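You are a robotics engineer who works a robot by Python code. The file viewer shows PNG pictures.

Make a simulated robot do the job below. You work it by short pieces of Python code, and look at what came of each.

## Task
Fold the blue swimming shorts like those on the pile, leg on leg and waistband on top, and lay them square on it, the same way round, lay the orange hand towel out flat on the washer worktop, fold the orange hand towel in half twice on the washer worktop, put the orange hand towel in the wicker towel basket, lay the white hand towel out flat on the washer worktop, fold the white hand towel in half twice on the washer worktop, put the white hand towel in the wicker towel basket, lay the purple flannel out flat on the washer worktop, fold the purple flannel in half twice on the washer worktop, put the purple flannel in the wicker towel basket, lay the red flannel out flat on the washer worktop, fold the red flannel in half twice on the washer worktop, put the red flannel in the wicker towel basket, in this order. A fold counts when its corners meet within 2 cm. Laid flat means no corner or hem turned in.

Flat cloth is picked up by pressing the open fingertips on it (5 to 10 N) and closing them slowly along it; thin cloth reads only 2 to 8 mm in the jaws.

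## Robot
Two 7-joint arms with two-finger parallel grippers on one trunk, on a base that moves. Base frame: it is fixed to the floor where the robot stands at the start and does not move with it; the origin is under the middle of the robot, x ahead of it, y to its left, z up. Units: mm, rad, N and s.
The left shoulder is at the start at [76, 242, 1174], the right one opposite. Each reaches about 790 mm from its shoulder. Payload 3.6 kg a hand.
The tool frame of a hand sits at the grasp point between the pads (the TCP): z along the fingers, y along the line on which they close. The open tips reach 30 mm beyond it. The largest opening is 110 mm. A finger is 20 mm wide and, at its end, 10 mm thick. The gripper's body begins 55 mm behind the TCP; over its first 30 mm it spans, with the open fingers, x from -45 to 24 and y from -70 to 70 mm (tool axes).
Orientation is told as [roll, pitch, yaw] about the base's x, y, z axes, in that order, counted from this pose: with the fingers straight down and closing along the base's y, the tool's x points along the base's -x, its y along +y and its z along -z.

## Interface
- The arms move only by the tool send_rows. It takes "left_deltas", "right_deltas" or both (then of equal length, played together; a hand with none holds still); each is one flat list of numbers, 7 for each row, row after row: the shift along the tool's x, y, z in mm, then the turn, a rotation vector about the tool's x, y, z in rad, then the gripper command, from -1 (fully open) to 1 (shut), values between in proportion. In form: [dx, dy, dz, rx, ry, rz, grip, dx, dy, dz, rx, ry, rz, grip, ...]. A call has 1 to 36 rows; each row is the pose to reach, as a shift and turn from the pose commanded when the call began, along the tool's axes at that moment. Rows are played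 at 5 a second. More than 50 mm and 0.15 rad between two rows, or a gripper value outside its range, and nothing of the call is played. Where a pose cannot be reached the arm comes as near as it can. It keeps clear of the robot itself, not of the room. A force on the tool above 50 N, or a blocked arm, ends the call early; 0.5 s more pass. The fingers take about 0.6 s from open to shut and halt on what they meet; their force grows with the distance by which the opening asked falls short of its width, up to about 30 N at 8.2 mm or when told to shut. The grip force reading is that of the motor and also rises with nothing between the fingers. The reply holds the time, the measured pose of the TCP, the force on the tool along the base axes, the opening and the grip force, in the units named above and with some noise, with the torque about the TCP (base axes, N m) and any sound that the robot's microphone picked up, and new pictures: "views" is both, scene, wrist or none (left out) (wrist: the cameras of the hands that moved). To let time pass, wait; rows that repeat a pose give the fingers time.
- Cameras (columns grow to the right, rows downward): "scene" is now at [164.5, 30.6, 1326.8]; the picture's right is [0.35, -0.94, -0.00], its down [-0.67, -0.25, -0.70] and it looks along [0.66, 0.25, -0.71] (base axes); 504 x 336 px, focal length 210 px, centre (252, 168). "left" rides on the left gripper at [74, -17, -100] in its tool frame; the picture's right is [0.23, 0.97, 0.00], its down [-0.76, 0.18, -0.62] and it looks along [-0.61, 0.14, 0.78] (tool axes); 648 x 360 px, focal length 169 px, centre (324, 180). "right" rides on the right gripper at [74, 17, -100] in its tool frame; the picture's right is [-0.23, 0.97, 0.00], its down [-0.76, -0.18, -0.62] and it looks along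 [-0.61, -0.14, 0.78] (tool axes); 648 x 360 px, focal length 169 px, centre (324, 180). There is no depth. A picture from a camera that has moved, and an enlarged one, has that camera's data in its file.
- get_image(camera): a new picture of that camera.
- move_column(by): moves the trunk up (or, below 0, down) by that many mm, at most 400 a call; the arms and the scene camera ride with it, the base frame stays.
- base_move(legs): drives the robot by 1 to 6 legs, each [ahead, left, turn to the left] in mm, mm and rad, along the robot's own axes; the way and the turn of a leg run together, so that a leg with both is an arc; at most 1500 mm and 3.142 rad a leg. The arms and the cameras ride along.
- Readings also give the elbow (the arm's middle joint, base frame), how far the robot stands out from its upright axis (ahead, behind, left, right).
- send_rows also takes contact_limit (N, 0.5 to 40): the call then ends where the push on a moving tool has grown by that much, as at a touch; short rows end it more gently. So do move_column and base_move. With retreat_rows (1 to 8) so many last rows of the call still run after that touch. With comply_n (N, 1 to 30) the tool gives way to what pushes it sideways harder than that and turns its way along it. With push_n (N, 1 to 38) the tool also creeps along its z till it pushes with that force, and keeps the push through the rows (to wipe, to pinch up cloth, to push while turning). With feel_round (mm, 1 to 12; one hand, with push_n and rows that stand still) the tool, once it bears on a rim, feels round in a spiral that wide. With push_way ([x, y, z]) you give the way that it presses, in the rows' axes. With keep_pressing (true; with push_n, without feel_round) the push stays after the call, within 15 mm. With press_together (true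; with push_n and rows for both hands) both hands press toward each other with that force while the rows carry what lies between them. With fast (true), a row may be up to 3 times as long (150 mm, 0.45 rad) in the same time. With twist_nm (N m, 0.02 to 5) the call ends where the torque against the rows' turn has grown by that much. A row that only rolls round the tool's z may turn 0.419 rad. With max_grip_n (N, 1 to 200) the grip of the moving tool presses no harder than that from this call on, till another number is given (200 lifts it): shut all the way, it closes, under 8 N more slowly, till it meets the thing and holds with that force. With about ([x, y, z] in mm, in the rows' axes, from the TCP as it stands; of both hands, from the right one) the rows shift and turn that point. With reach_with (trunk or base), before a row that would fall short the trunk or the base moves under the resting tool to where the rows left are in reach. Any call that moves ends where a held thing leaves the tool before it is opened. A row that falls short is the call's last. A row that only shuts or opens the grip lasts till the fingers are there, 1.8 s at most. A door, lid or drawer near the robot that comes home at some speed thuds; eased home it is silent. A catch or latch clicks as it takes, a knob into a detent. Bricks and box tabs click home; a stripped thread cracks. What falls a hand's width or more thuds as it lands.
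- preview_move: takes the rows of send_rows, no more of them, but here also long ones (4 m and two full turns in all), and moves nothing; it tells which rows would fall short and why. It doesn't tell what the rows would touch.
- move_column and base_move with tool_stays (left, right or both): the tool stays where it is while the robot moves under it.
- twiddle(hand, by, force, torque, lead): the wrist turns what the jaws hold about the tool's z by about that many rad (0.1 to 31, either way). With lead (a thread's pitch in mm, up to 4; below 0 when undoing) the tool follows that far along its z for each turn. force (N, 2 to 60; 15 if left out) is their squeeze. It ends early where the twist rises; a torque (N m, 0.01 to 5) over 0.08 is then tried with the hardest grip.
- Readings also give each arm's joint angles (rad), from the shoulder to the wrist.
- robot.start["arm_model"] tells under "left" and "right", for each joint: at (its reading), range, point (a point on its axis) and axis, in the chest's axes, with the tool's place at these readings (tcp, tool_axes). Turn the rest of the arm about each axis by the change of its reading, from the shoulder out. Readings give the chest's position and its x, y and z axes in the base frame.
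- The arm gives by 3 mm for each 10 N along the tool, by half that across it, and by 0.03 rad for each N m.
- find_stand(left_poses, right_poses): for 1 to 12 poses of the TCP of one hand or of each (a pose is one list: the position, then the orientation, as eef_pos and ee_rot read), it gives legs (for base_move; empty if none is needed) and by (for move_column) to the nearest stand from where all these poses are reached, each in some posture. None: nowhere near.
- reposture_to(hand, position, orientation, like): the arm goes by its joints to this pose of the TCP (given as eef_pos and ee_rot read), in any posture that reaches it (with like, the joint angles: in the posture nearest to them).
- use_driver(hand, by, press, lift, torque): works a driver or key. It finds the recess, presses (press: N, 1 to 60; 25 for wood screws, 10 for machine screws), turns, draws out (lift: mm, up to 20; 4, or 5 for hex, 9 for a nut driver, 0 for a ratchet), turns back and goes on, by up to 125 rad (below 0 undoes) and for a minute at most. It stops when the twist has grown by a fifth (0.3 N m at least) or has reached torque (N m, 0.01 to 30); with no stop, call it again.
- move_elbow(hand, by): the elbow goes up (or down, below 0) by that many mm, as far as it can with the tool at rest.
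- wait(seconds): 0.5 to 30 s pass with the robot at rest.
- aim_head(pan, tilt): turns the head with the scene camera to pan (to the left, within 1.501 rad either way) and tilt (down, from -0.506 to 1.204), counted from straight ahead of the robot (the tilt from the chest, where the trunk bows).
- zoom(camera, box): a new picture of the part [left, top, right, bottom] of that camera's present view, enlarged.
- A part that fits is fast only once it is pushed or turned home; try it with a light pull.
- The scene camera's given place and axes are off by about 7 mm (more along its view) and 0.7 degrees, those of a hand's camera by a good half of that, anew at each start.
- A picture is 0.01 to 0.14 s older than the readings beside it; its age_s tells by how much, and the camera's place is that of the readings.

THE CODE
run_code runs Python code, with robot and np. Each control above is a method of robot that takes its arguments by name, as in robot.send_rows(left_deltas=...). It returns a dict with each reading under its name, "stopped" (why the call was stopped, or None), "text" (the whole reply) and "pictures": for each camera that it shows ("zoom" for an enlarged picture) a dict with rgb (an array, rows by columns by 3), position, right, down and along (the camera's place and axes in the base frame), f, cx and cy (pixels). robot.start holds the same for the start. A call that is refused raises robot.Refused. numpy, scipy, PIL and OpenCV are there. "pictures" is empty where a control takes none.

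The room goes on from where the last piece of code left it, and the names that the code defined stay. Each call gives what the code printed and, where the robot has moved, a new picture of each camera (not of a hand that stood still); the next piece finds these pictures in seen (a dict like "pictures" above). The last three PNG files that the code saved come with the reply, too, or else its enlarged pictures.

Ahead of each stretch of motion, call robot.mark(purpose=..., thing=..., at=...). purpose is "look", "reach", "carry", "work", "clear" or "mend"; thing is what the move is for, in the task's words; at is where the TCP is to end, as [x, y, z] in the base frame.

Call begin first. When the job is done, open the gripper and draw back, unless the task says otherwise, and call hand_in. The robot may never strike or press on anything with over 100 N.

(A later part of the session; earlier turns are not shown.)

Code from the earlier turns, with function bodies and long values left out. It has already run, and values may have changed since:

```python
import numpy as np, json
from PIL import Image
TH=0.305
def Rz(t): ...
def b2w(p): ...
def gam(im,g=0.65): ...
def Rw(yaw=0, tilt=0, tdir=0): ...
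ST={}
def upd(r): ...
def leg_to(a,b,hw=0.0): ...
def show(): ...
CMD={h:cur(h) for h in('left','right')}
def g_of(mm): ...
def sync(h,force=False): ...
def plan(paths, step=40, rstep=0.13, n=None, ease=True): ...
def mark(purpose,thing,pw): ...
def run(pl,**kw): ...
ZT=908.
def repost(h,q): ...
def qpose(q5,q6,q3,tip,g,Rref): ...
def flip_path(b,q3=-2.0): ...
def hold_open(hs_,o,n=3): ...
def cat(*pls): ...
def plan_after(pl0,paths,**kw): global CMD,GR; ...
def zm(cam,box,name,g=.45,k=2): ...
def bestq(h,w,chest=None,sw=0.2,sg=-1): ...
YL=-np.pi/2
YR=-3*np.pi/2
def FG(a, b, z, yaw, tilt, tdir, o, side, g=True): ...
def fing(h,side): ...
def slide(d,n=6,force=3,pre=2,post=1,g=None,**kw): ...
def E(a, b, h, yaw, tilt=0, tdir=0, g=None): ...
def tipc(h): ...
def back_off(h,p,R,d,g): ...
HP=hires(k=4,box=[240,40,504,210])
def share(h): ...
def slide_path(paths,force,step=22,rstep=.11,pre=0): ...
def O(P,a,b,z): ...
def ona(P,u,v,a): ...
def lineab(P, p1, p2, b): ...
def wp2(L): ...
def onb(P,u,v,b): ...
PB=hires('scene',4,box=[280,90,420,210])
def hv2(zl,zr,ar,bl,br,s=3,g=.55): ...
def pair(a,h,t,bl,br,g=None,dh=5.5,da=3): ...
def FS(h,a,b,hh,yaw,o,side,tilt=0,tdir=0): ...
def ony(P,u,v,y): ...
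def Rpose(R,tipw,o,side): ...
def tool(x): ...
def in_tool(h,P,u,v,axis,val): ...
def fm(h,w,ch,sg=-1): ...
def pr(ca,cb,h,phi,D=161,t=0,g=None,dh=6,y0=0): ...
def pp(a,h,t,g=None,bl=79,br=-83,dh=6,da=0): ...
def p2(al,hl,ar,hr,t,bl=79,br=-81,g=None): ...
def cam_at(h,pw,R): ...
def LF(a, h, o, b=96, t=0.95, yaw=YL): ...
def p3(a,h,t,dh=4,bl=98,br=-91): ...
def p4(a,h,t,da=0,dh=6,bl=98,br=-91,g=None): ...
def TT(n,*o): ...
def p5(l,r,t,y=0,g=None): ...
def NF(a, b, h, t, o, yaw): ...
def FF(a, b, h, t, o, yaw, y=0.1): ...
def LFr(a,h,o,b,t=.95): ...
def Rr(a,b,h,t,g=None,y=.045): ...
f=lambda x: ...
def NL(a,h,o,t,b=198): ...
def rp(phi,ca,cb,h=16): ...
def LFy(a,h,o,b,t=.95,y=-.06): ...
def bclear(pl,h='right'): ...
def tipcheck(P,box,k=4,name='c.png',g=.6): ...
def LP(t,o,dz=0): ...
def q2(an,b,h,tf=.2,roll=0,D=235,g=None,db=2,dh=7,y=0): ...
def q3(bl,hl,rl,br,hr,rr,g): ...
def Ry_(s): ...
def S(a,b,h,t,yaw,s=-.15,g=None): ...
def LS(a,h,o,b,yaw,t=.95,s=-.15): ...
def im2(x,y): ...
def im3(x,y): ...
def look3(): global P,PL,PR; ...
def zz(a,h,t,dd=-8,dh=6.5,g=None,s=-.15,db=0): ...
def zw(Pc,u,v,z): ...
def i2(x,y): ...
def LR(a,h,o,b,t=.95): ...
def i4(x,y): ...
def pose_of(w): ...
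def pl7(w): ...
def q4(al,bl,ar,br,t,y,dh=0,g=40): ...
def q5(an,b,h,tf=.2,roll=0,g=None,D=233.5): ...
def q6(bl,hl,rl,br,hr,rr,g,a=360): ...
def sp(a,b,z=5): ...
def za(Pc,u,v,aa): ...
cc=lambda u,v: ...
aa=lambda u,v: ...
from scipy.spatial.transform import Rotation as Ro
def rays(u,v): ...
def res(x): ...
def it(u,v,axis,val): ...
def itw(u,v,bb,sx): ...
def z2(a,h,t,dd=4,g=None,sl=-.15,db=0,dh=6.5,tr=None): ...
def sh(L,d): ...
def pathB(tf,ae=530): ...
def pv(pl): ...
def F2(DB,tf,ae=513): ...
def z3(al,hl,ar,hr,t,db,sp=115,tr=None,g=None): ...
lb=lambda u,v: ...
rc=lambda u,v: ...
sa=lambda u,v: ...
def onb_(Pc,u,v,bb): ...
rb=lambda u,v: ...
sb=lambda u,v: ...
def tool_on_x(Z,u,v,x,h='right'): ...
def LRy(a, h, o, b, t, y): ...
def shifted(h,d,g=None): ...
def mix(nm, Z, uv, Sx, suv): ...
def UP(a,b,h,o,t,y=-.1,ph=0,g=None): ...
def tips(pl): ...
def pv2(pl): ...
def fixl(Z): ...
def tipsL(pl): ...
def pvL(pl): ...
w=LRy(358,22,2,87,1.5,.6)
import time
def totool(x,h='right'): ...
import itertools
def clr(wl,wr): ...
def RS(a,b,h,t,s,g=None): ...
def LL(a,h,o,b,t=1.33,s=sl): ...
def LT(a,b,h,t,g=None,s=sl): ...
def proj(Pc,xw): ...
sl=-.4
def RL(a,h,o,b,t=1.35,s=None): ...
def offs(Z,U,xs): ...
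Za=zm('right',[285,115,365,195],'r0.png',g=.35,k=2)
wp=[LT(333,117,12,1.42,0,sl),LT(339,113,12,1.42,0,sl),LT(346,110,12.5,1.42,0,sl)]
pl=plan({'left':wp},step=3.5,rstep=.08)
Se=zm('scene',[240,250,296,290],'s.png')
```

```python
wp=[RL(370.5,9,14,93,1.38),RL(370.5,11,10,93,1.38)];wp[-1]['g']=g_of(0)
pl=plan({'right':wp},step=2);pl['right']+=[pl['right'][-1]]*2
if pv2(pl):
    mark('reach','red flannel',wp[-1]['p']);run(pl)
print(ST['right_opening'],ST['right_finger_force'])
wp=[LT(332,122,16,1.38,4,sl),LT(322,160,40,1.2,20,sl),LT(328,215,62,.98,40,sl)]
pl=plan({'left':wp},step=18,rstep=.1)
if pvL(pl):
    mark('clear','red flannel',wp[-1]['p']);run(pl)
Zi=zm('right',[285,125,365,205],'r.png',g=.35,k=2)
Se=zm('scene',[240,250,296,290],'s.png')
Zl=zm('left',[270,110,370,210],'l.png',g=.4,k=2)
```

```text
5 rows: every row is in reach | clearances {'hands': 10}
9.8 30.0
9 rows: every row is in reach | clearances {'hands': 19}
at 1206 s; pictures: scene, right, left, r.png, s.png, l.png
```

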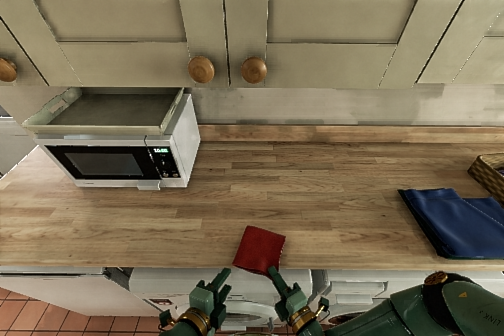

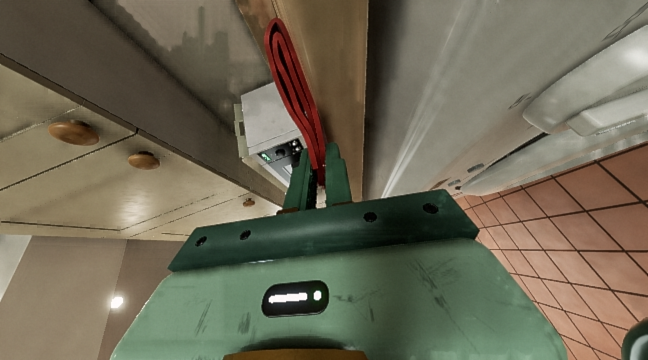

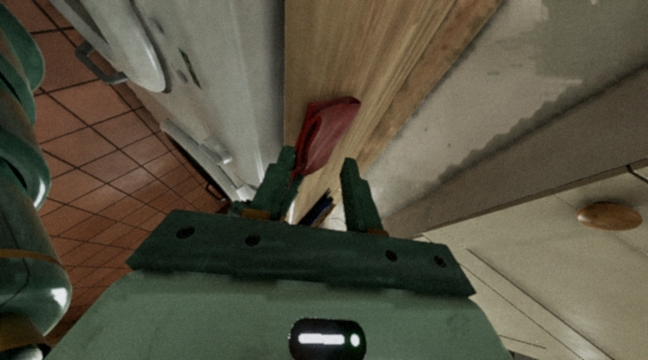

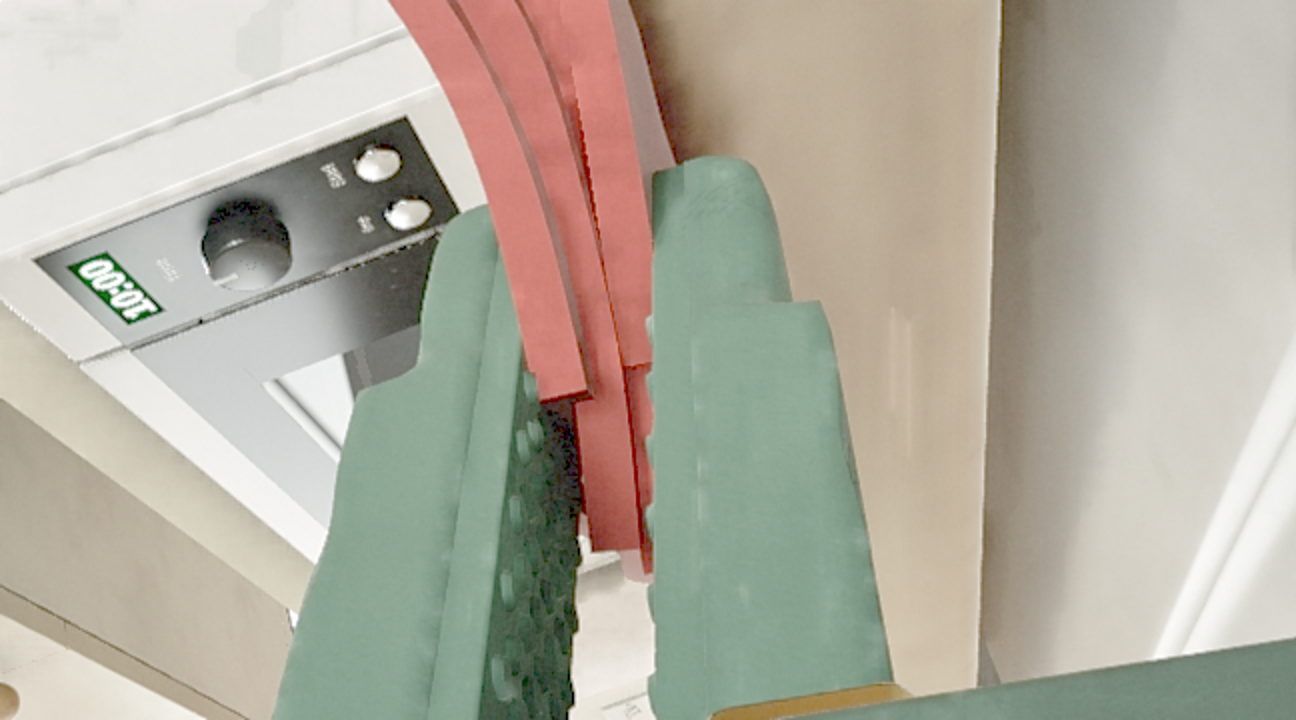

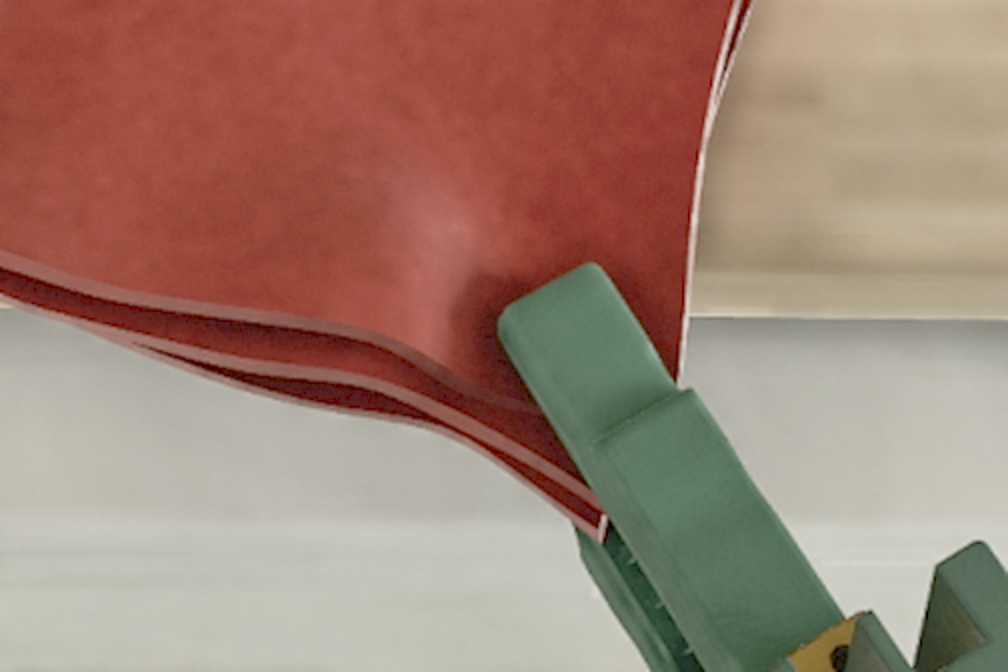

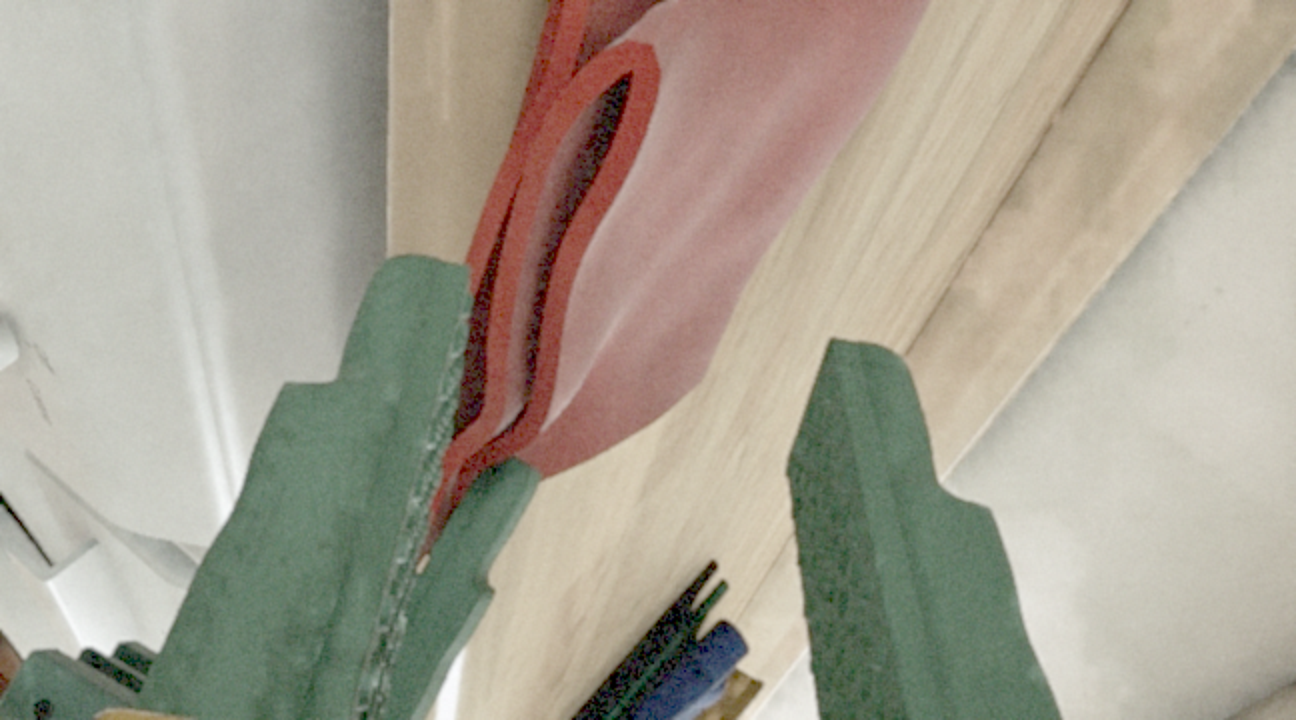

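```python
C={}
C['T']=TT('T',(Zi,648,574),(Se,602,541))
C['IU']=TT('IU',(Zi,615,550),(Se,609,516))
C['OU']=onb_(Zi,565,396,75.5);C['B']=onb_(Zi,640,365,76.5)
print(C,[totool(v) for v in C.values()])
print({p+'-'+q:(np.hypot(*(C[p]-C[q])[:2]).round(1).item(),np.linalg.norm(C[p]-C[q]).round(1).item()) for p,q in itertools.combinations(C,2)})
Se=zm('scene',[222,215,300,285],'s.png')
print(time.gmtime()[3:5])
```

```text
T [336.7  88.6  22.4] [2.3 2.3]
IU [339.7  87.3  24.4] [2.1 2.1]
{'T': array([336.73772555,  88.56762498,  22.4       ]), 'IU': array([339.69994784,  87.32053273,  24.4       ]), 'OU': array([351.3,  75.5,  23.9]), 'B': array([352.1,  76.5,  17.2])} [array([-12.6,  -1. ,  -1.8]), array([-10.3,  -3.5,  -0.2]), array([ 5.5, -5.2,  4.3]), array([5.6, 1.2, 6.6])]
{'T-IU': (3.2, 3.8), 'T-OU': (19.6, 19.6), 'T-B': (19.5, 20.2), 'IU-OU': (16.6, 16.6), 'IU-B': (16.5, 18.0), 'OU-B': (1.3, 6.8)}
(8, 40)
at 1206 s; pictures: s.png
```

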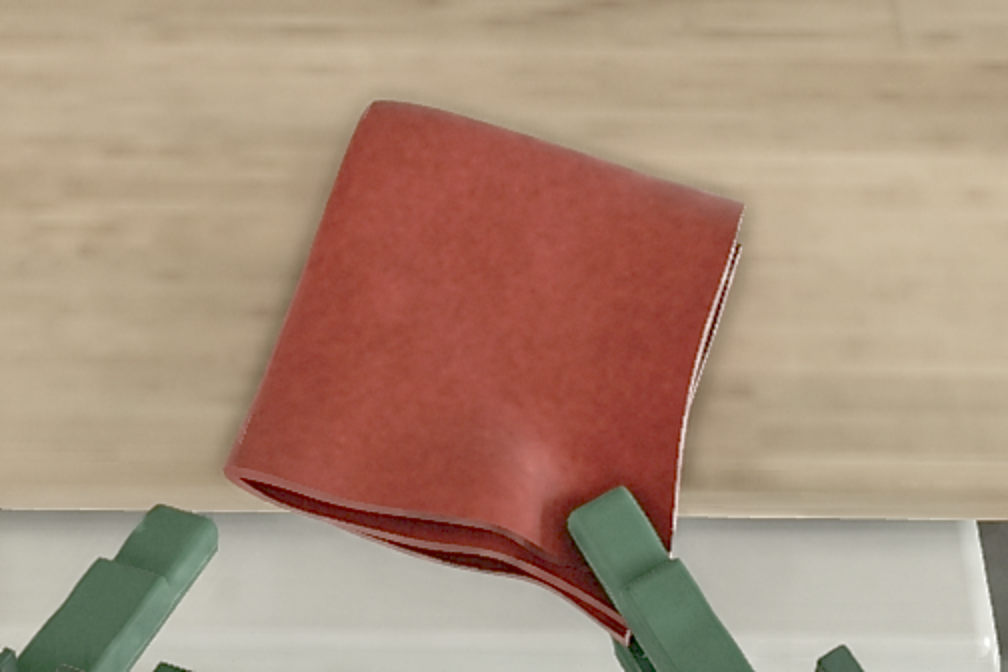

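```python
wr=[Rr(384,100,52,1.3,None,.52),Rr(416,112,118,1.12,None,.55),Rr(450,100,188,.95,None,.6),Rr(455,10,245,.85,None,.68),Rr(452,-70,262,.82,None,.72)]
wl=[S(332,235,80,.88,YL,-.42,42),S(345,270,108,.72,YL,-.3,46),S(360,305,135,.56,YL,-.18,50),S(373,338,156,.44,YL,-.06,54),S(380,356,165,.38,YL,0,56)]
pl=plan({'right':wr,'left':wl},step=26,rstep=.09)
print(pv(pl))
```

```text
17 rows: every row is in reach | clearances {}
True
at 1206 s; pictures: scene
```

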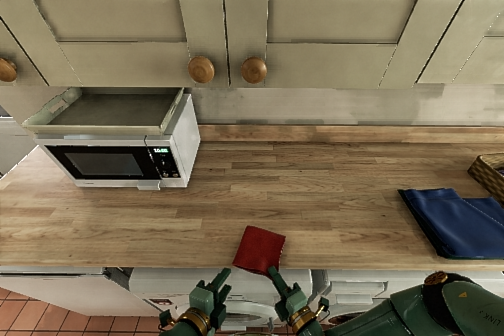

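```python
mark('carry','red flannel',Rr(463,-940,82,.75,None,.8)['p'])
run(pl)
show()
Se=zm('scene',[250,110,400,260],'s.png')
Zi=zm('right',[200,0,480,220],'r.png',g=.4,k=2)
```

```text
t 1209.8 stopped None base [4.69850e+01 1.49909e+02 1.00000e-03] chest [  56.  150. 1425.] pitch 0.018 travel [-539.0, 224.0]
left [ 367.7  355.8 1100.9] z [ 0.37  0.   -0.93] y [0.93 0.01 0.37] F [ 0.1 -0.3  0.1] open 57.1 gf 0.1 elb [ 201.  629. 1263.] q [0.627, 0.941, -1.157, 2.414, 1.175, -1.927, 0.351]
right [ 435.   -84.2 1190.2] z [ 0.55  0.48 -0.68] y [-0.51 -0.45 -0.73] F [ 0.8  0.1 -0.2] open 9.5 gf 28.6 elb [ 167. -391. 1424.] q [1.758, 1.358, -2.182, 2.344, 0.92, -0.56, -0.763]
at 1210 s; pictures: scene, right, left, s.png, r.png
```

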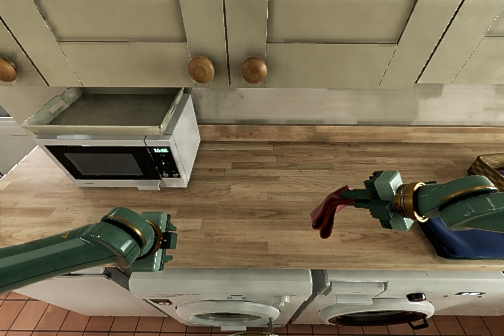

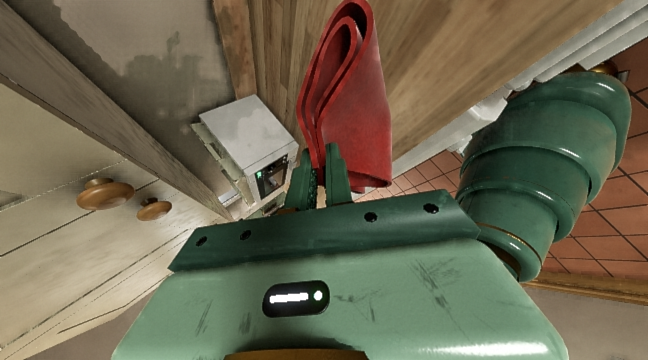

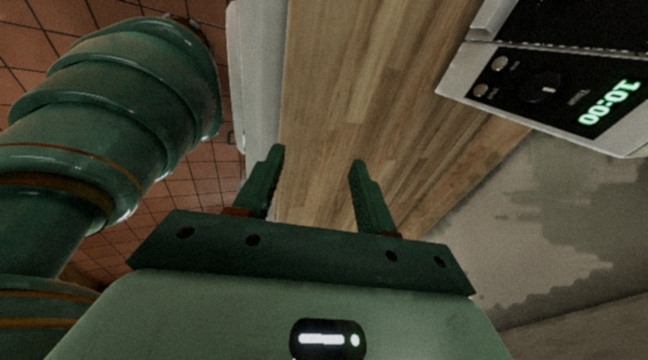

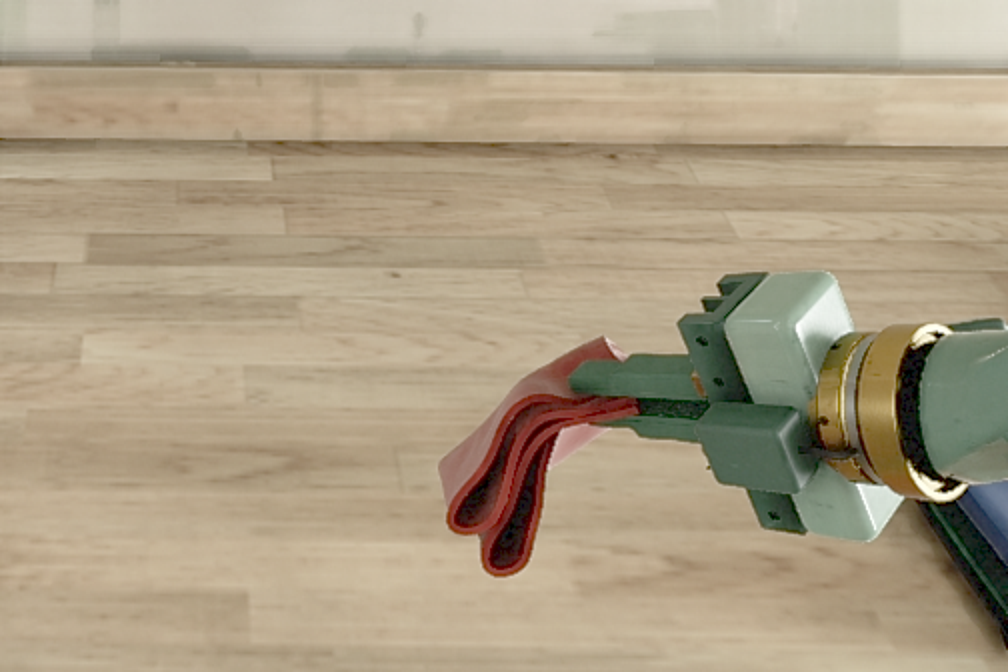

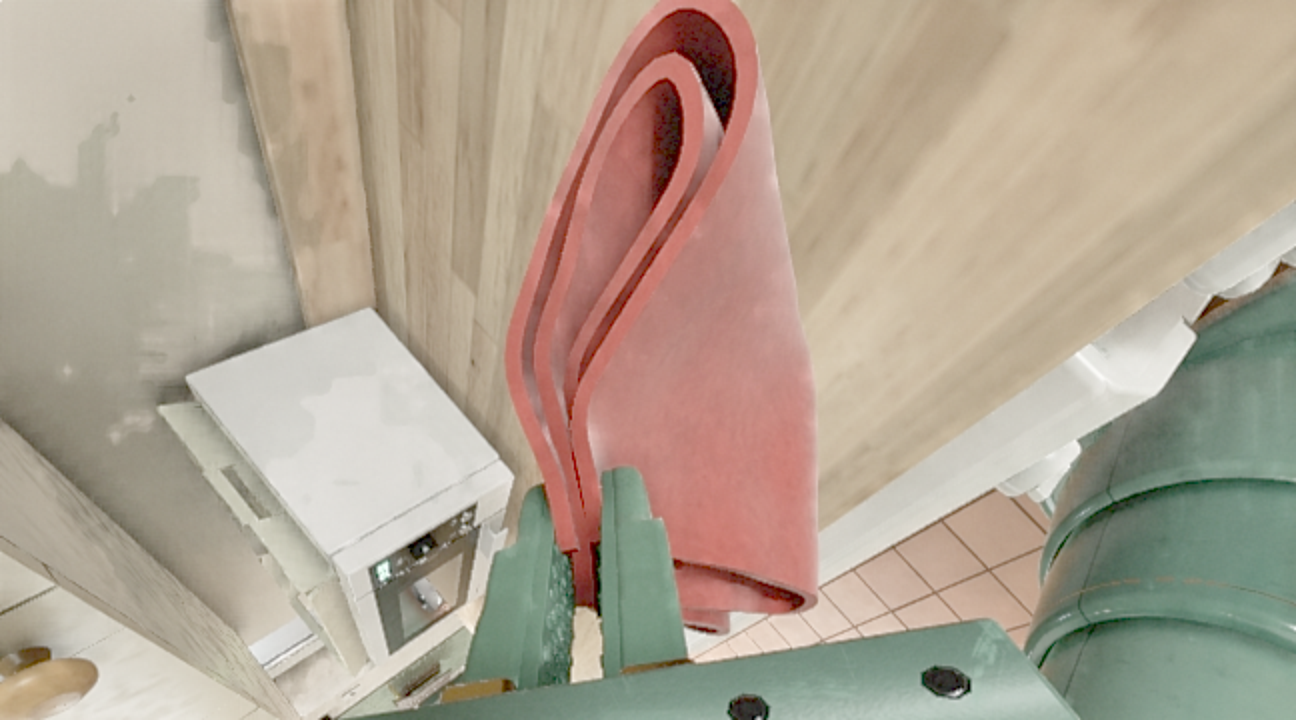

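```python
tp=tipc('right')
for n,a_,b_ in [('nearL low',(815,600),(505,573)),('nearL up',(722,630),(460,532)),('farR',(705,3),(606,340)),('farL',(815,375),(440,468))]:
    x=TT(n,(Zi,*a_),(Se,*b_));print('   rel',(x-tp).round())
lg=leg_to(38,-660);print(lg)
r=upd(robot.base_move(legs=[lg]));print(r['stopped'])
sync('left',True);sync('right',True);show()
```

```text
nearL low [385.1 -25.7 189.4] [0.6 0.6]
   rel [-66.  44. -72.]
nearL up [397.6   1.2 212.3] [0.1 0.1]
   rel [-54.  71. -50.]
farR [ 535.3 -130.   186.2] [11.7 11.7]
   rel [ 84. -60. -76.]
farL [470.3 -29.5 122.1] [20.1 20.1]
   rel [  19.   40. -140.]
[-9.39024239353548, -809.9048547467621, -0.0010000000000000009]
None
t 1216.2 stopped None base [ 4.11960e+01 -6.58041e+02  1.00000e-03] chest [  48. -657. 1425.] pitch 0.018 travel [-539.0, 224.0]
left [ 360.2 -451.7 1100.8] z [ 0.37  0.   -0.93] y [0.93 0.   0.37] F [ 0.3 -0.3  0.2] open 57.1 gf 0.1 elb [ 194. -180. 1263.] q [0.627, 0.941, -1.157, 2.414, 1.175, -1.927, 0.351]
right [ 427.  -891.4 1190.2] z [ 0.55  0.48 -0.68] y [-0.51 -0.45 -0.73] F [ 0.6  0.1 -0.1] open 9.5 gf 29.1 elb [  159. -1199.  1424.] q [1.758, 1.358, -2.182, 2.344, 0.918, -0.562, -0.761]
at 1216 s; pictures: scene, right, left
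```

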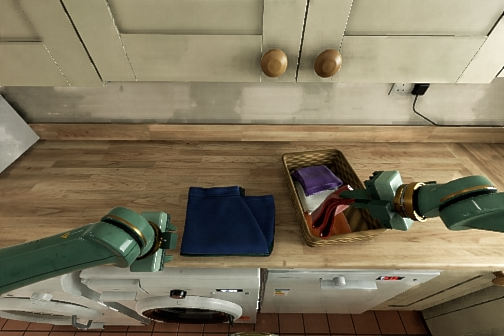

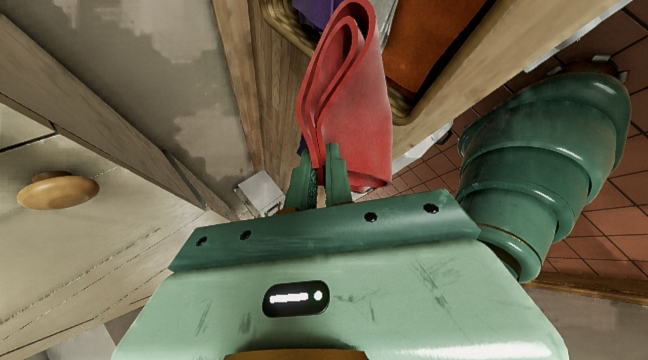

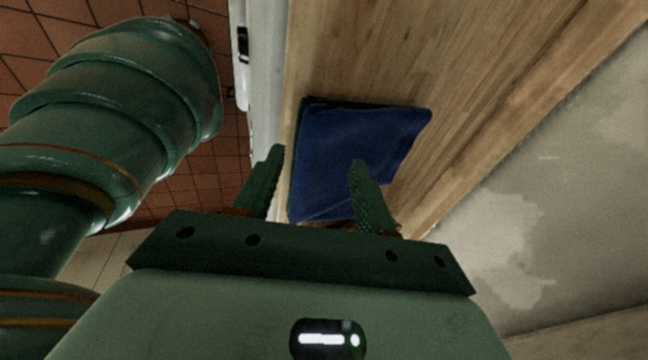

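```python
Se=zm('scene',[270,140,400,255],'s.png')
Zi=zm('right',[240,0,520,150],'r.png',g=.4,k=2)
Zl=zm('left',[280,130,440,250],'l.png',g=.45,k=2)
```

```text
at 1217 s; pictures: s.png, r.png, l.png
```

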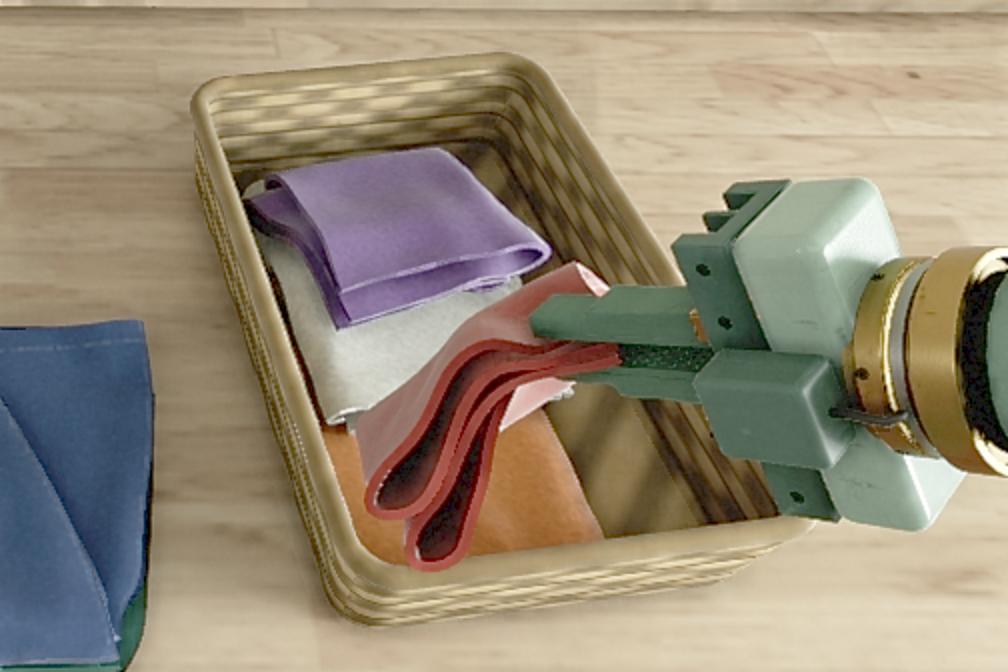

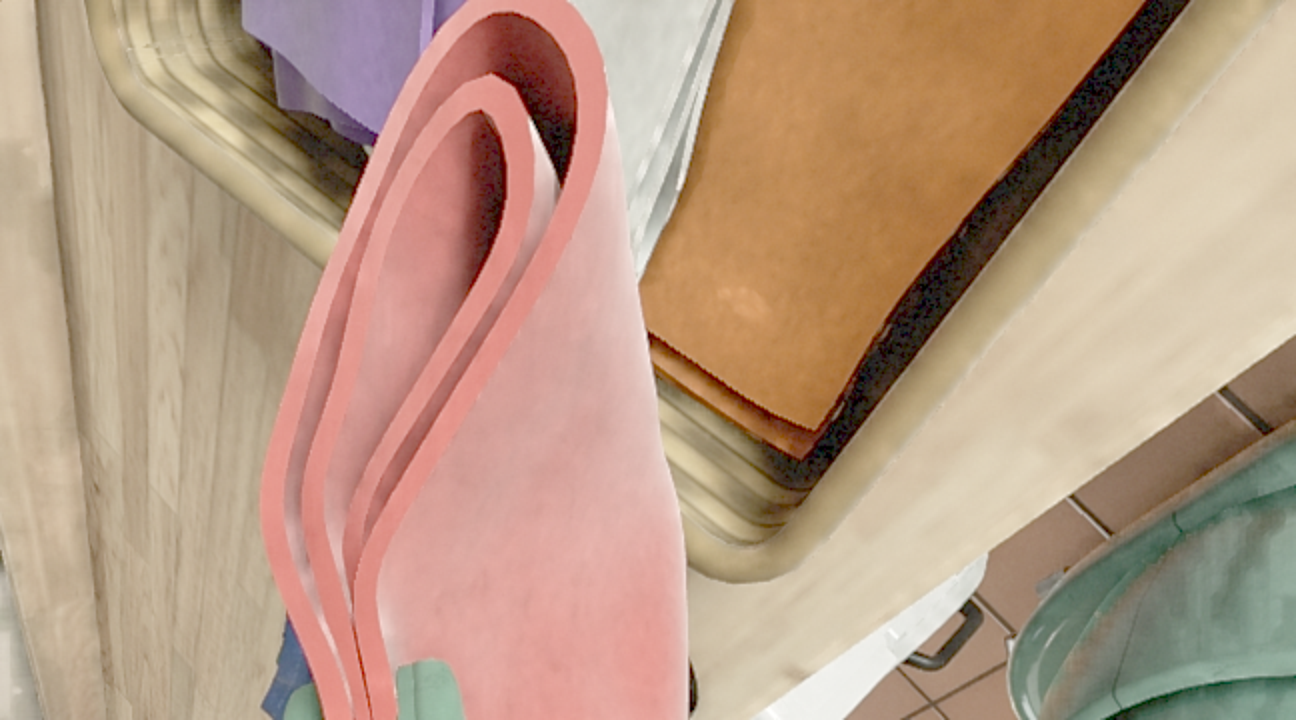

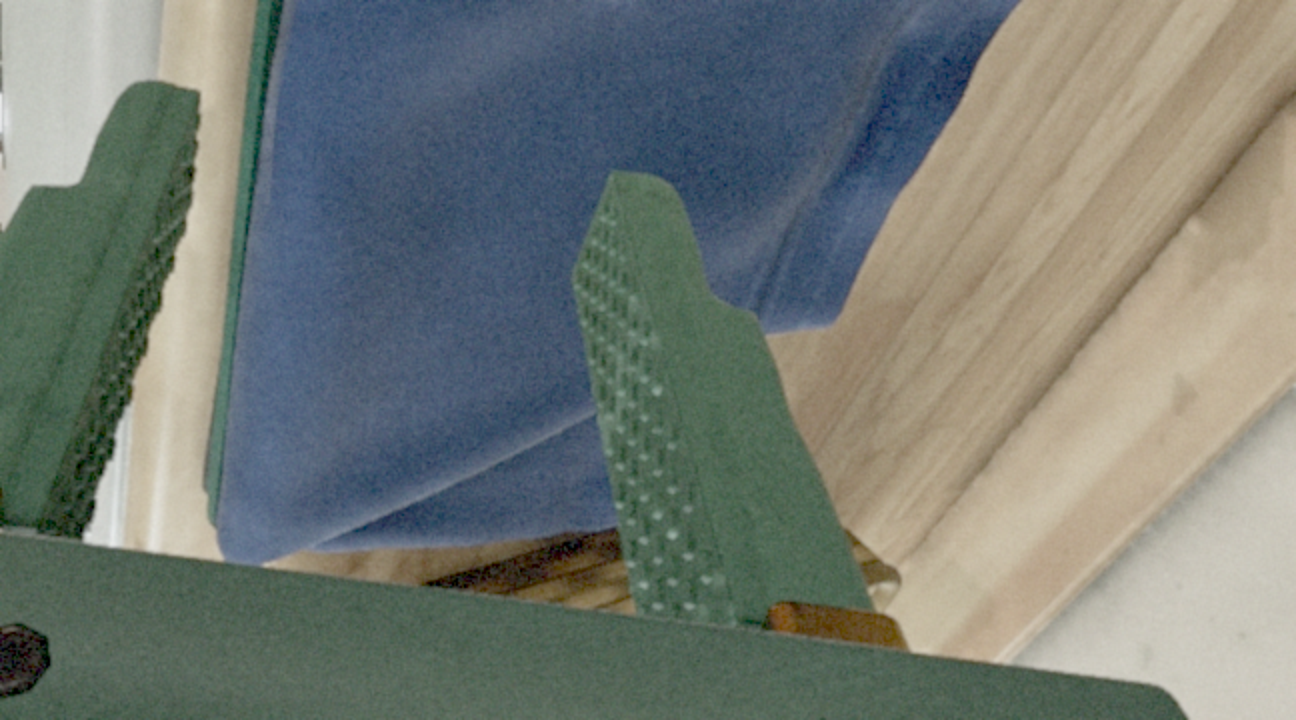

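```python
for n,uv,h in [('rim near inner L',(400,565),86),('rim near inner M',(600,540),86),('rim near inner R',(775,515),86),('rim near outer',(600,565),86),('rim left inner n',(345,500),86),('rim left inner f',(215,130),86),('rim right inner',(640,255),86),('rim right outer',(668,255),86),('rim far inner',(360,85),86),
 ('purple corner top',(341,291),80),('purple corner low',(338,327),62),('purple nearR',(548,255),76),('purple nearR low',(515,280),60),('white nearL',(330,418),52),('white nearR',(572,392),45),('orange R near',(603,538),28),('orange R far',(545,410),28)]:
    print(n,zw(Se,*uv,h))
print('right cam:')
for n,uv,h in [('orange corner',(818,432),32),('orange near edge',(960,225),32),('orange near edge2',(1140,0),32),('orange left',(650,335),32),('rim near inner',(900,385),90),('rim near inner2',(1185,10),90),('rim near outer',(1000,290),88),('rim left inner',(665,510),90),('rim left inner2',(200,135),90),('white near edge',(690,150),52)]:
    print(n,zw(Zi,*uv,h))
print(tipc('right'))
```

```text
rim near inner L [ 431.5 -848.5   86. ]
rim near inner M [ 445.3 -953.7   86. ]
rim near inner R [  459.4 -1049.2    86. ]
rim near outer [ 431.8 -949.3   86. ]
rim left inner n [ 467.5 -827.4   86. ]
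rim left inner f [ 745.4 -789.6   86. ]
rim right inner [  635.  -1040.7    86. ]
rim right outer [  635.1 -1058.     86. ]
rim far inner [ 791.4 -897.4   86. ]
purple corner top [ 611.  -852.4   80. ]
purple corner low [ 597.4 -851.5   62. ]
purple nearR [ 643.3 -989.3   76. ]
purple nearR low [ 635.9 -971.2   60. ]
white nearL [ 539.  -838.2   52. ]
white nearR [ 562.  -989.1   45. ]
orange R near [ 476.2 -985.3   28. ]
orange R far [ 560.3 -977.6   28. ]
right cam:
orange corner [ 449.4 -845.    32. ]
orange near edge [ 459.8 -908.    32. ]
orange near edge2 [ 462.6 -955.2   32. ]
orange left [ 522.2 -828.1   32. ]
rim near inner [ 434.9 -896.5   90. ]
rim near inner2 [ 445.6 -966.7   90. ]
rim near outer [ 433.9 -922.1   88. ]
rim left inner [ 463. -824.   90.]
rim left inner2 [ 719.2 -791.1   90. ]
white near edge [ 535.2 -886.2   52. ]
[ 443.6 -876.9  261.8]
at 1217 s; pictures: none, as the robot has not moved
```

```python
print('front edge right cam',zw(Zi,1290,325,4),zw(Zi,1000,530,4),zw(Zi,770,712,4))
Sf=zm('scene',[150,130,420,290],'s.png',k=2)
print(Sf['rgb'].shape)
show()
```

```text
front edge right cam [ 380.  -927.6    4. ] [ 381.3 -848.9    4. ] [ 375.6 -726.2    4. ]
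(336, 504, 3)
t 1216.2 stopped None base [ 4.11960e+01 -6.58041e+02  1.00000e-03] chest [  48. -657. 1425.] pitch 0.018 travel [-539.0, 224.0]
left [ 360.2 -451.7 1100.8] z [ 0.37  0.   -0.93] y [0.93 0.   0.37] F [ 0.3 -0.3  0.2] open 57.1 gf 0.1 elb [ 194. -180. 1263.] q [0.627, 0.941, -1.157, 2.414, 1.175, -1.927, 0.351]
right [ 427.  -891.4 1190.2] z [ 0.55  0.48 -0.68] y [-0.51 -0.45 -0.73] F [ 0.6  0.1 -0.1] open 9.5 gf 29.1 elb [  159. -1199.  1424.] q [1.758, 1.358, -2.182, 2.344, 0.918, -0.562, -0.761]
at 1217 s; pictures: s.png
```

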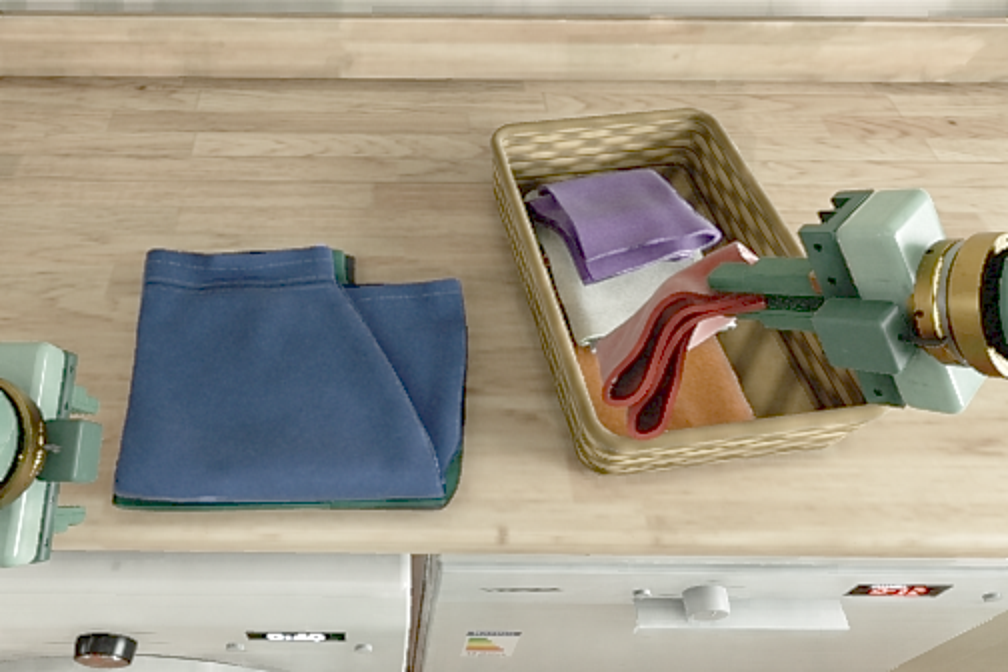

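```python
P0=robot.start['pictures'];print(P0.keys())
for k,Pc in P0.items():
    try: print(k,[proj(Pc,x) for x in ([431,-830,90],[459,-1050,90],[780,-790,90],[805,-1015,90])],Pc['rgb'].shape)
    except Exception as e: print(e)
names=[k for k,v in globals().items() if isinstance(v,dict) and 'rgb' in v and 'along' in v]
for k in names:
    Pc=globals()[k];o=b2w(Pc['position'])
    if o[1]<-350: print(k,o.round(),Pc['rgb'].shape,round(Pc['f']),proj(Pc,[598,-922,90]))
```

```text
dict_keys(['scene', 'right', 'left'])
scene [(np.float64(695.8), np.float64(208.0)), (np.float64(799.4), np.float64(200.9)), (np.float64(516.8), np.float64(110.1)), (np.float64(586.7), np.float64(107.9))] (336, 504, 3)
right [(np.float64(159.5), np.float64(244.1)), (np.float64(132.2), np.float64(265.7)), (np.float64(255.7), np.float64(282.5)), (np.float64(222.7), np.float64(294.7))] (360, 648, 3)
left [(np.float64(-244.9), np.float64(104.6)), (np.float64(-314.5), np.float64(129.7)), (np.float64(23.2), np.float64(229.3)), (np.float64(-34.4), np.float64(237.2))] (360, 648, 3)
HR [ 322. -456. 1162.] (1080, 1944, 3) 508 (np.float64(4462.5), np.float64(4115.6))
ZA2 [ 423. -372. 1207.] (360, 648, 3) 1525 (np.float64(20987.9), np.float64(-13300.3))
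HR5 [ 423. -372. 1207.] (1080, 1944, 3) 508 (np.float64(7054.4), np.float64(-4162.2))
HP [ 198. -389. 1332.] (1344, 2016, 3) 838 (np.float64(1899.2), np.float64(426.1))
H7 [ 197. -390. 1332.] (1344, 2016, 3) 838 (np.float64(1898.2), np.float64(425.9))
PB [  66. -591. 1521.] (1344, 2016, 3) 838 (np.float64(1381.8), np.float64(566.2))
Zr [ 449. -864. 1173.] (360, 648, 3) 943 (np.float64(-727.1), np.float64(-322.3))
Zl [ 307. -379. 1187.] (360, 648, 3) 1017 (np.float64(553.4), np.float64(779.5))
Zs2 [ 143. -657. 1584.] (336, 504, 3) 3441 (np.float64(602.6), np.float64(-135.8))
ZR2 [ 462. -968. 1186.] (360, 648, 3) 2711 (np.float64(274.7), np.float64(-360.9))
ZR3 [ 462. -968. 1186.] (360, 648, 3) 2711 (np.float64(-325.3), np.float64(1479.1))
ZS3 [ 148. -659. 1577.] (336, 504, 3) 6703 (np.float64(129.0), np.float64(-382.5))
Se [ 146. -657. 1577.] (336, 504, 3) 1224 (np.float64(464.9), np.float64(298.0))
Zi [  412. -1004.  1246.] (360, 648, 3) 784 (np.float64(522.5), np.float64(-146.0))
Sf [ 146. -657. 1577.] (336, 504, 3) 782 (np.float64(665.6), np.float64(265.1))
Pc [ 146. -657. 1577.] (336, 504, 3) 782 (np.float64(665.6), np.float64(265.1))
at 1217 s; pictures: none, as the robot has not moved
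```

```python
from PIL import ImageDraw
rim=[[431.5,-848.5,86],[445.3,-953.7,86],[459.4,-1049.2,86],[635,-1040.7,86],[791.4,-897.4,86],[745.4,-789.6,86],[467.5,-827.4,86]]
def over(Pc,name,box,k):
    im=gam(Pc['rgb'],.5).convert('RGB').crop(box).resize((int((box[2]-box[0])*k),int((box[3]-box[1])*k)),Image.BICUBIC);d=ImageDraw.Draw(im)
    for x in rim:
        u,v=proj(Pc,x);u=(u-box[0])*k;v=(v-box[1])*k;d.ellipse([u-4,v-4,u+4,v+4],outline=(255,0,255),width=2)
    im.save(name)
over(PB,'a.png',(1080,330,1780,880),1.4)
over(HP,'b.png',(1400,150,2016,800),1.2)
```

```text
at 1217 s; pictures: a.png, b.png
```

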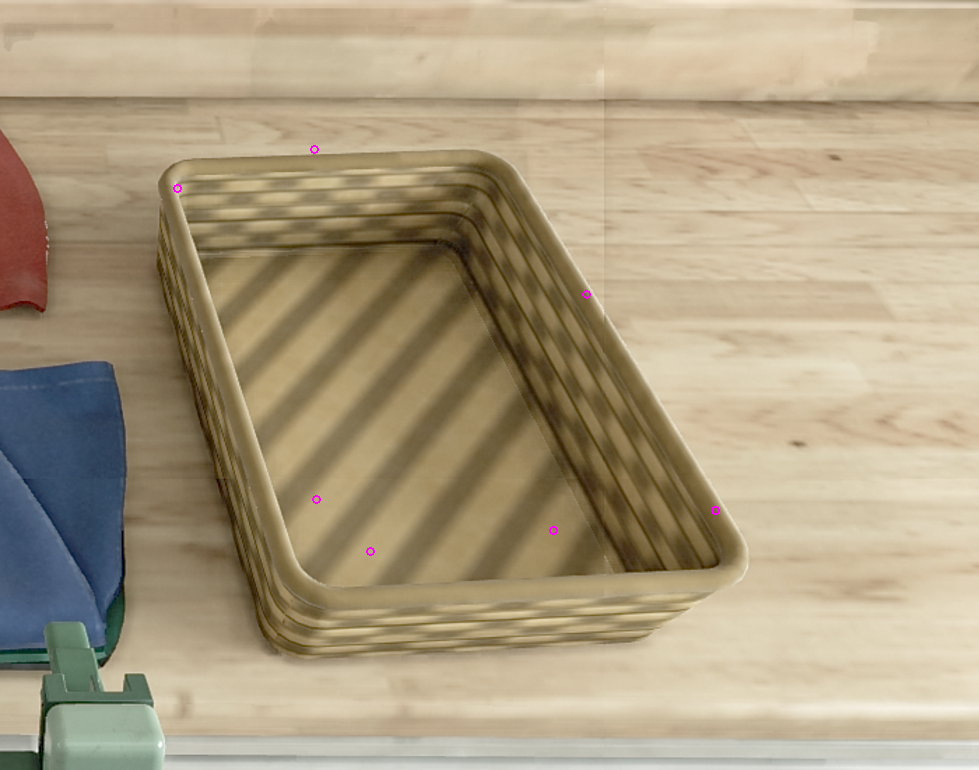

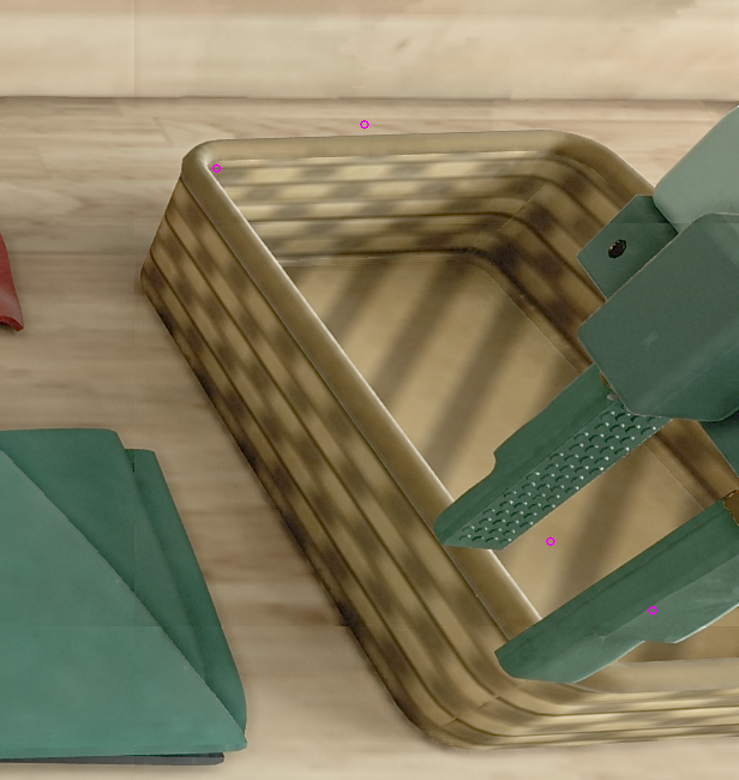

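```python
ims=[]
for k in ('Zs2','ZS3','Zr'):
    Pc=globals()[k];im=gam(Pc['rgb'],.5).convert('RGB');s=Pc['cx']/(im.width/2) if False else 1
    ims.append(im);print(k,Pc['cx'],Pc['cy'],Pc.get('time'))
Wd=sum(i.width for i in ims);o=Image.new('RGB',(Wd,360));x=0
for i in ims: o.paste(i,(x,0));x+=i.width
o.save('a.png')
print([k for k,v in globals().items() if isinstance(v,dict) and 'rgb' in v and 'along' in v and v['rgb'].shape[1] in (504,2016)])
import glob,os
print(sorted((os.path.getmtime(f),f) for f in glob.glob('*.png'))[-40:])
```

```text
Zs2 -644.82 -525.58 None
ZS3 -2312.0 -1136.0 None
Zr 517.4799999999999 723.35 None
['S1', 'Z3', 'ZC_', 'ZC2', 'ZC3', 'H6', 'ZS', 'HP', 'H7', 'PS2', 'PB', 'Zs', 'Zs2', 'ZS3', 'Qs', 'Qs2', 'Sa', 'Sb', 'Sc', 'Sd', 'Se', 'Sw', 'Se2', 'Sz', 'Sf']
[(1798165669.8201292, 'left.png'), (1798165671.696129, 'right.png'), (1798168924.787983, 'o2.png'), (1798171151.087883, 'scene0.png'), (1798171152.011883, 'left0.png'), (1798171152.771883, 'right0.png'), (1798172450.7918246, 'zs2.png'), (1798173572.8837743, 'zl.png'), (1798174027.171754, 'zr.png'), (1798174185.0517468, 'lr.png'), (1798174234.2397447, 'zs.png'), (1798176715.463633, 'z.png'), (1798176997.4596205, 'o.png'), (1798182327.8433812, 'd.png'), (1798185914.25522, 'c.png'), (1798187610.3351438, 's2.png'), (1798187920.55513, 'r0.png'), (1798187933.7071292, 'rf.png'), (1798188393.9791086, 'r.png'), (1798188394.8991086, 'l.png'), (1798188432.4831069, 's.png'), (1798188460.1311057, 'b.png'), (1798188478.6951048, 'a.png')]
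at 1217 s; pictures: a.png
```

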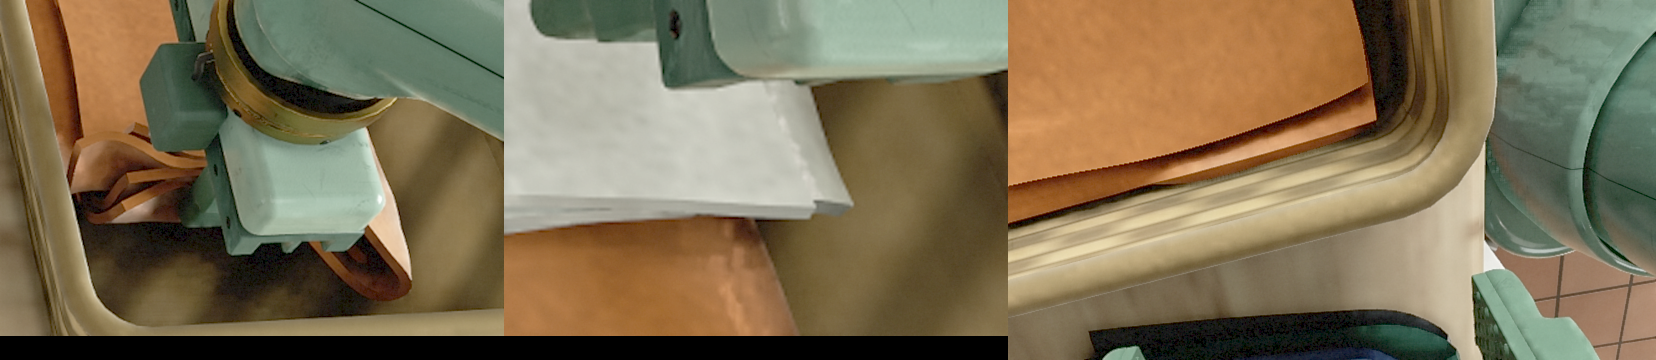

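```python
def fitrim(Pc,pts,h=88):
    P=np.array([zw(Pc,*p,h)[:2] for p in pts]);return P
old=fitrim(PB,[(1080+u/1.4,330+v/1.4) for u,v in [(168,172),(492,156),(738,572),(305,598)]])
new=fitrim(Se,[(200,88),(520,57),(818,527),(365,580)])
for n,P in (('old',old),('new',new)):
    d=(P[0]+P[1]-P[2]-P[3])/2
    print(n,P.round().tolist(),'centre',P.mean(0).round(),'yaw',np.arctan2(d[1],d[0]).round(3))
print('pile old',zw(PB,1080+105/1.4,330+362/1.4,46),'new',zw(Sf,460,280,46))
```

```text
old [[762.0, -785.0], [780.0, -1024.0], [416.0, -1042.0], [400.0, -806.0]] centre [ 590. -914.] yaw 0.053
new [[786.0, -783.0], [820.0, -1018.0], [452.0, -1067.0], [422.0, -829.0]] centre [ 620. -924.] yaw 0.129
pile old [ 613.3 -729.2   46. ] new [ 613.3 -734.4   46. ]
at 1217 s; pictures: none, as the robot has not moved
```

```python
PSI=.13;OB=np.array([425.5,-829.]);UB=np.array([np.cos(PSI),np.sin(PSI)]);VB=np.array([np.sin(PSI),-np.cos(PSI)])
def uv2w(u,v): return OB+u*UB+v*VB
def w2uv(x): d=np.array(x)[...,:2]-OB;return np.stack([d@UB,d@VB],-1)
def boxpts(x0,x1,y0,y1,z0,z1,s=5):
    g=[np.linspace(a,b,max(2,int(np.ceil((b-a)/s))+1)) for a,b in((x0,x1),(y0,y1),(z0,z1))]
    P=np.stack(np.meshgrid(*g,indexing='ij'),-1).reshape(-1,3)
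    m=(P[:,0]==x0)|(P[:,0]==x1)|(P[:,1]==y0)|(P[:,1]==y1)|(P[:,2]==z0)|(P[:,2]==z1);return P[m]
BODY=np.vstack([boxpts(-26,24,-70,70,-85,-55),boxpts(-47,-20,-18,18,-95,-55),boxpts(-30,30,-60,60,-135,-85),boxpts(24,96,-10,42,-135,-80),boxpts(-45,45,-45,45,-230,-135,8)])
def handcloud(o):
    L=[BODY]
    for s in(1,-1):
        for (w,t,z0,z1) in((10,10,8,30),(10,15,-28,8),(15,26,-55,-28)):
            P=boxpts(-w,w,o/2,o/2+t,z0,z1,4);P[:,1]*=s;L.append(P)
    return np.vstack(L)
def rimclear(pw,Rk,o):
    # pw: TCP in the work frame, Rk: tool axes in the work frame
    P=pw+handcloud(o)@Rk.T;q=w2uv(P);h=P[:,2]-ZT
    c=np.array([173.5,110]);hs=np.array([180.5,117.])-22
    d=np.abs(q-c)-hs;sd=np.hypot(np.maximum(d[:,0],0),np.maximum(d[:,1],0))+np.minimum(d.max(1),0)-22
    dist=np.hypot(sd,np.maximum(h-86,0))-8
    return min(dist.min(),(h[P[:,0]>378]-5).min())
def BP(u,v,h,th,ph,g=None,yaw=.76):
    # fingertip centre at basket (u,v), height h; flat hand along the flannel's diagonal, raised by th toward direction ph (0: right, +: toward the near wall)
    Rf=Rz(-TH)@Rw(YR+PSI+yaw,np.pi/2,PSI+yaw)
    d=np.r_[np.cos(ph)*VB-np.sin(ph)*UB,0];ax=np.cross(d,[0,0,1.])
    Rk=Ro.from_rotvec(ax*th).as_matrix()@Rf
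    return dict(p=np.r_[uv2w(u,v),ZT+h]-30*Rk[:,2],R=Rz(TH)@Rk,g=None if g is None else g_of(g))
w=BP(47,132,82,.8,.81);print((Rz(-TH)@w['R']).round(2),(Rz(-TH)@Rr(0,0,0,np.pi/2-.8,None,.89)['R']).round(2))
for (u,v,h) in [(100,93,150),(80,108,125),(65,120,105),(55,127,92),(47,132,82),(47,132,70)]:
    row=[]
    for ph in(-.2,0,.25,.5,.81):
        best=None
        for th in np.arange(0,1.6,.05):
            w=BP(u,v,h,th,ph)
            if rimclear(w['p'],Rz(-TH)@w['R'],10)>4: best=round(th,2);break
        row.append(best)
    print((u,v,h),[None if x is None else float(x) for x in row])
```

```text
Traceback (most recent call last):
  File "code613", line 28, in <module>
    w=BP(47,132,82,.8,.81);print((Rz(-TH)@w['R']).round(2),(Rz(-TH)@Rr(0,0,0,np.pi/2-.8,None,.89)['R']).round(2))
                                                                    ~~~~~~~~~~~~~~~~~~~~~~~~~~~~~^^^^^
KeyError: 'R'
at 1217 s; pictures: none, as the robot has not moved
```

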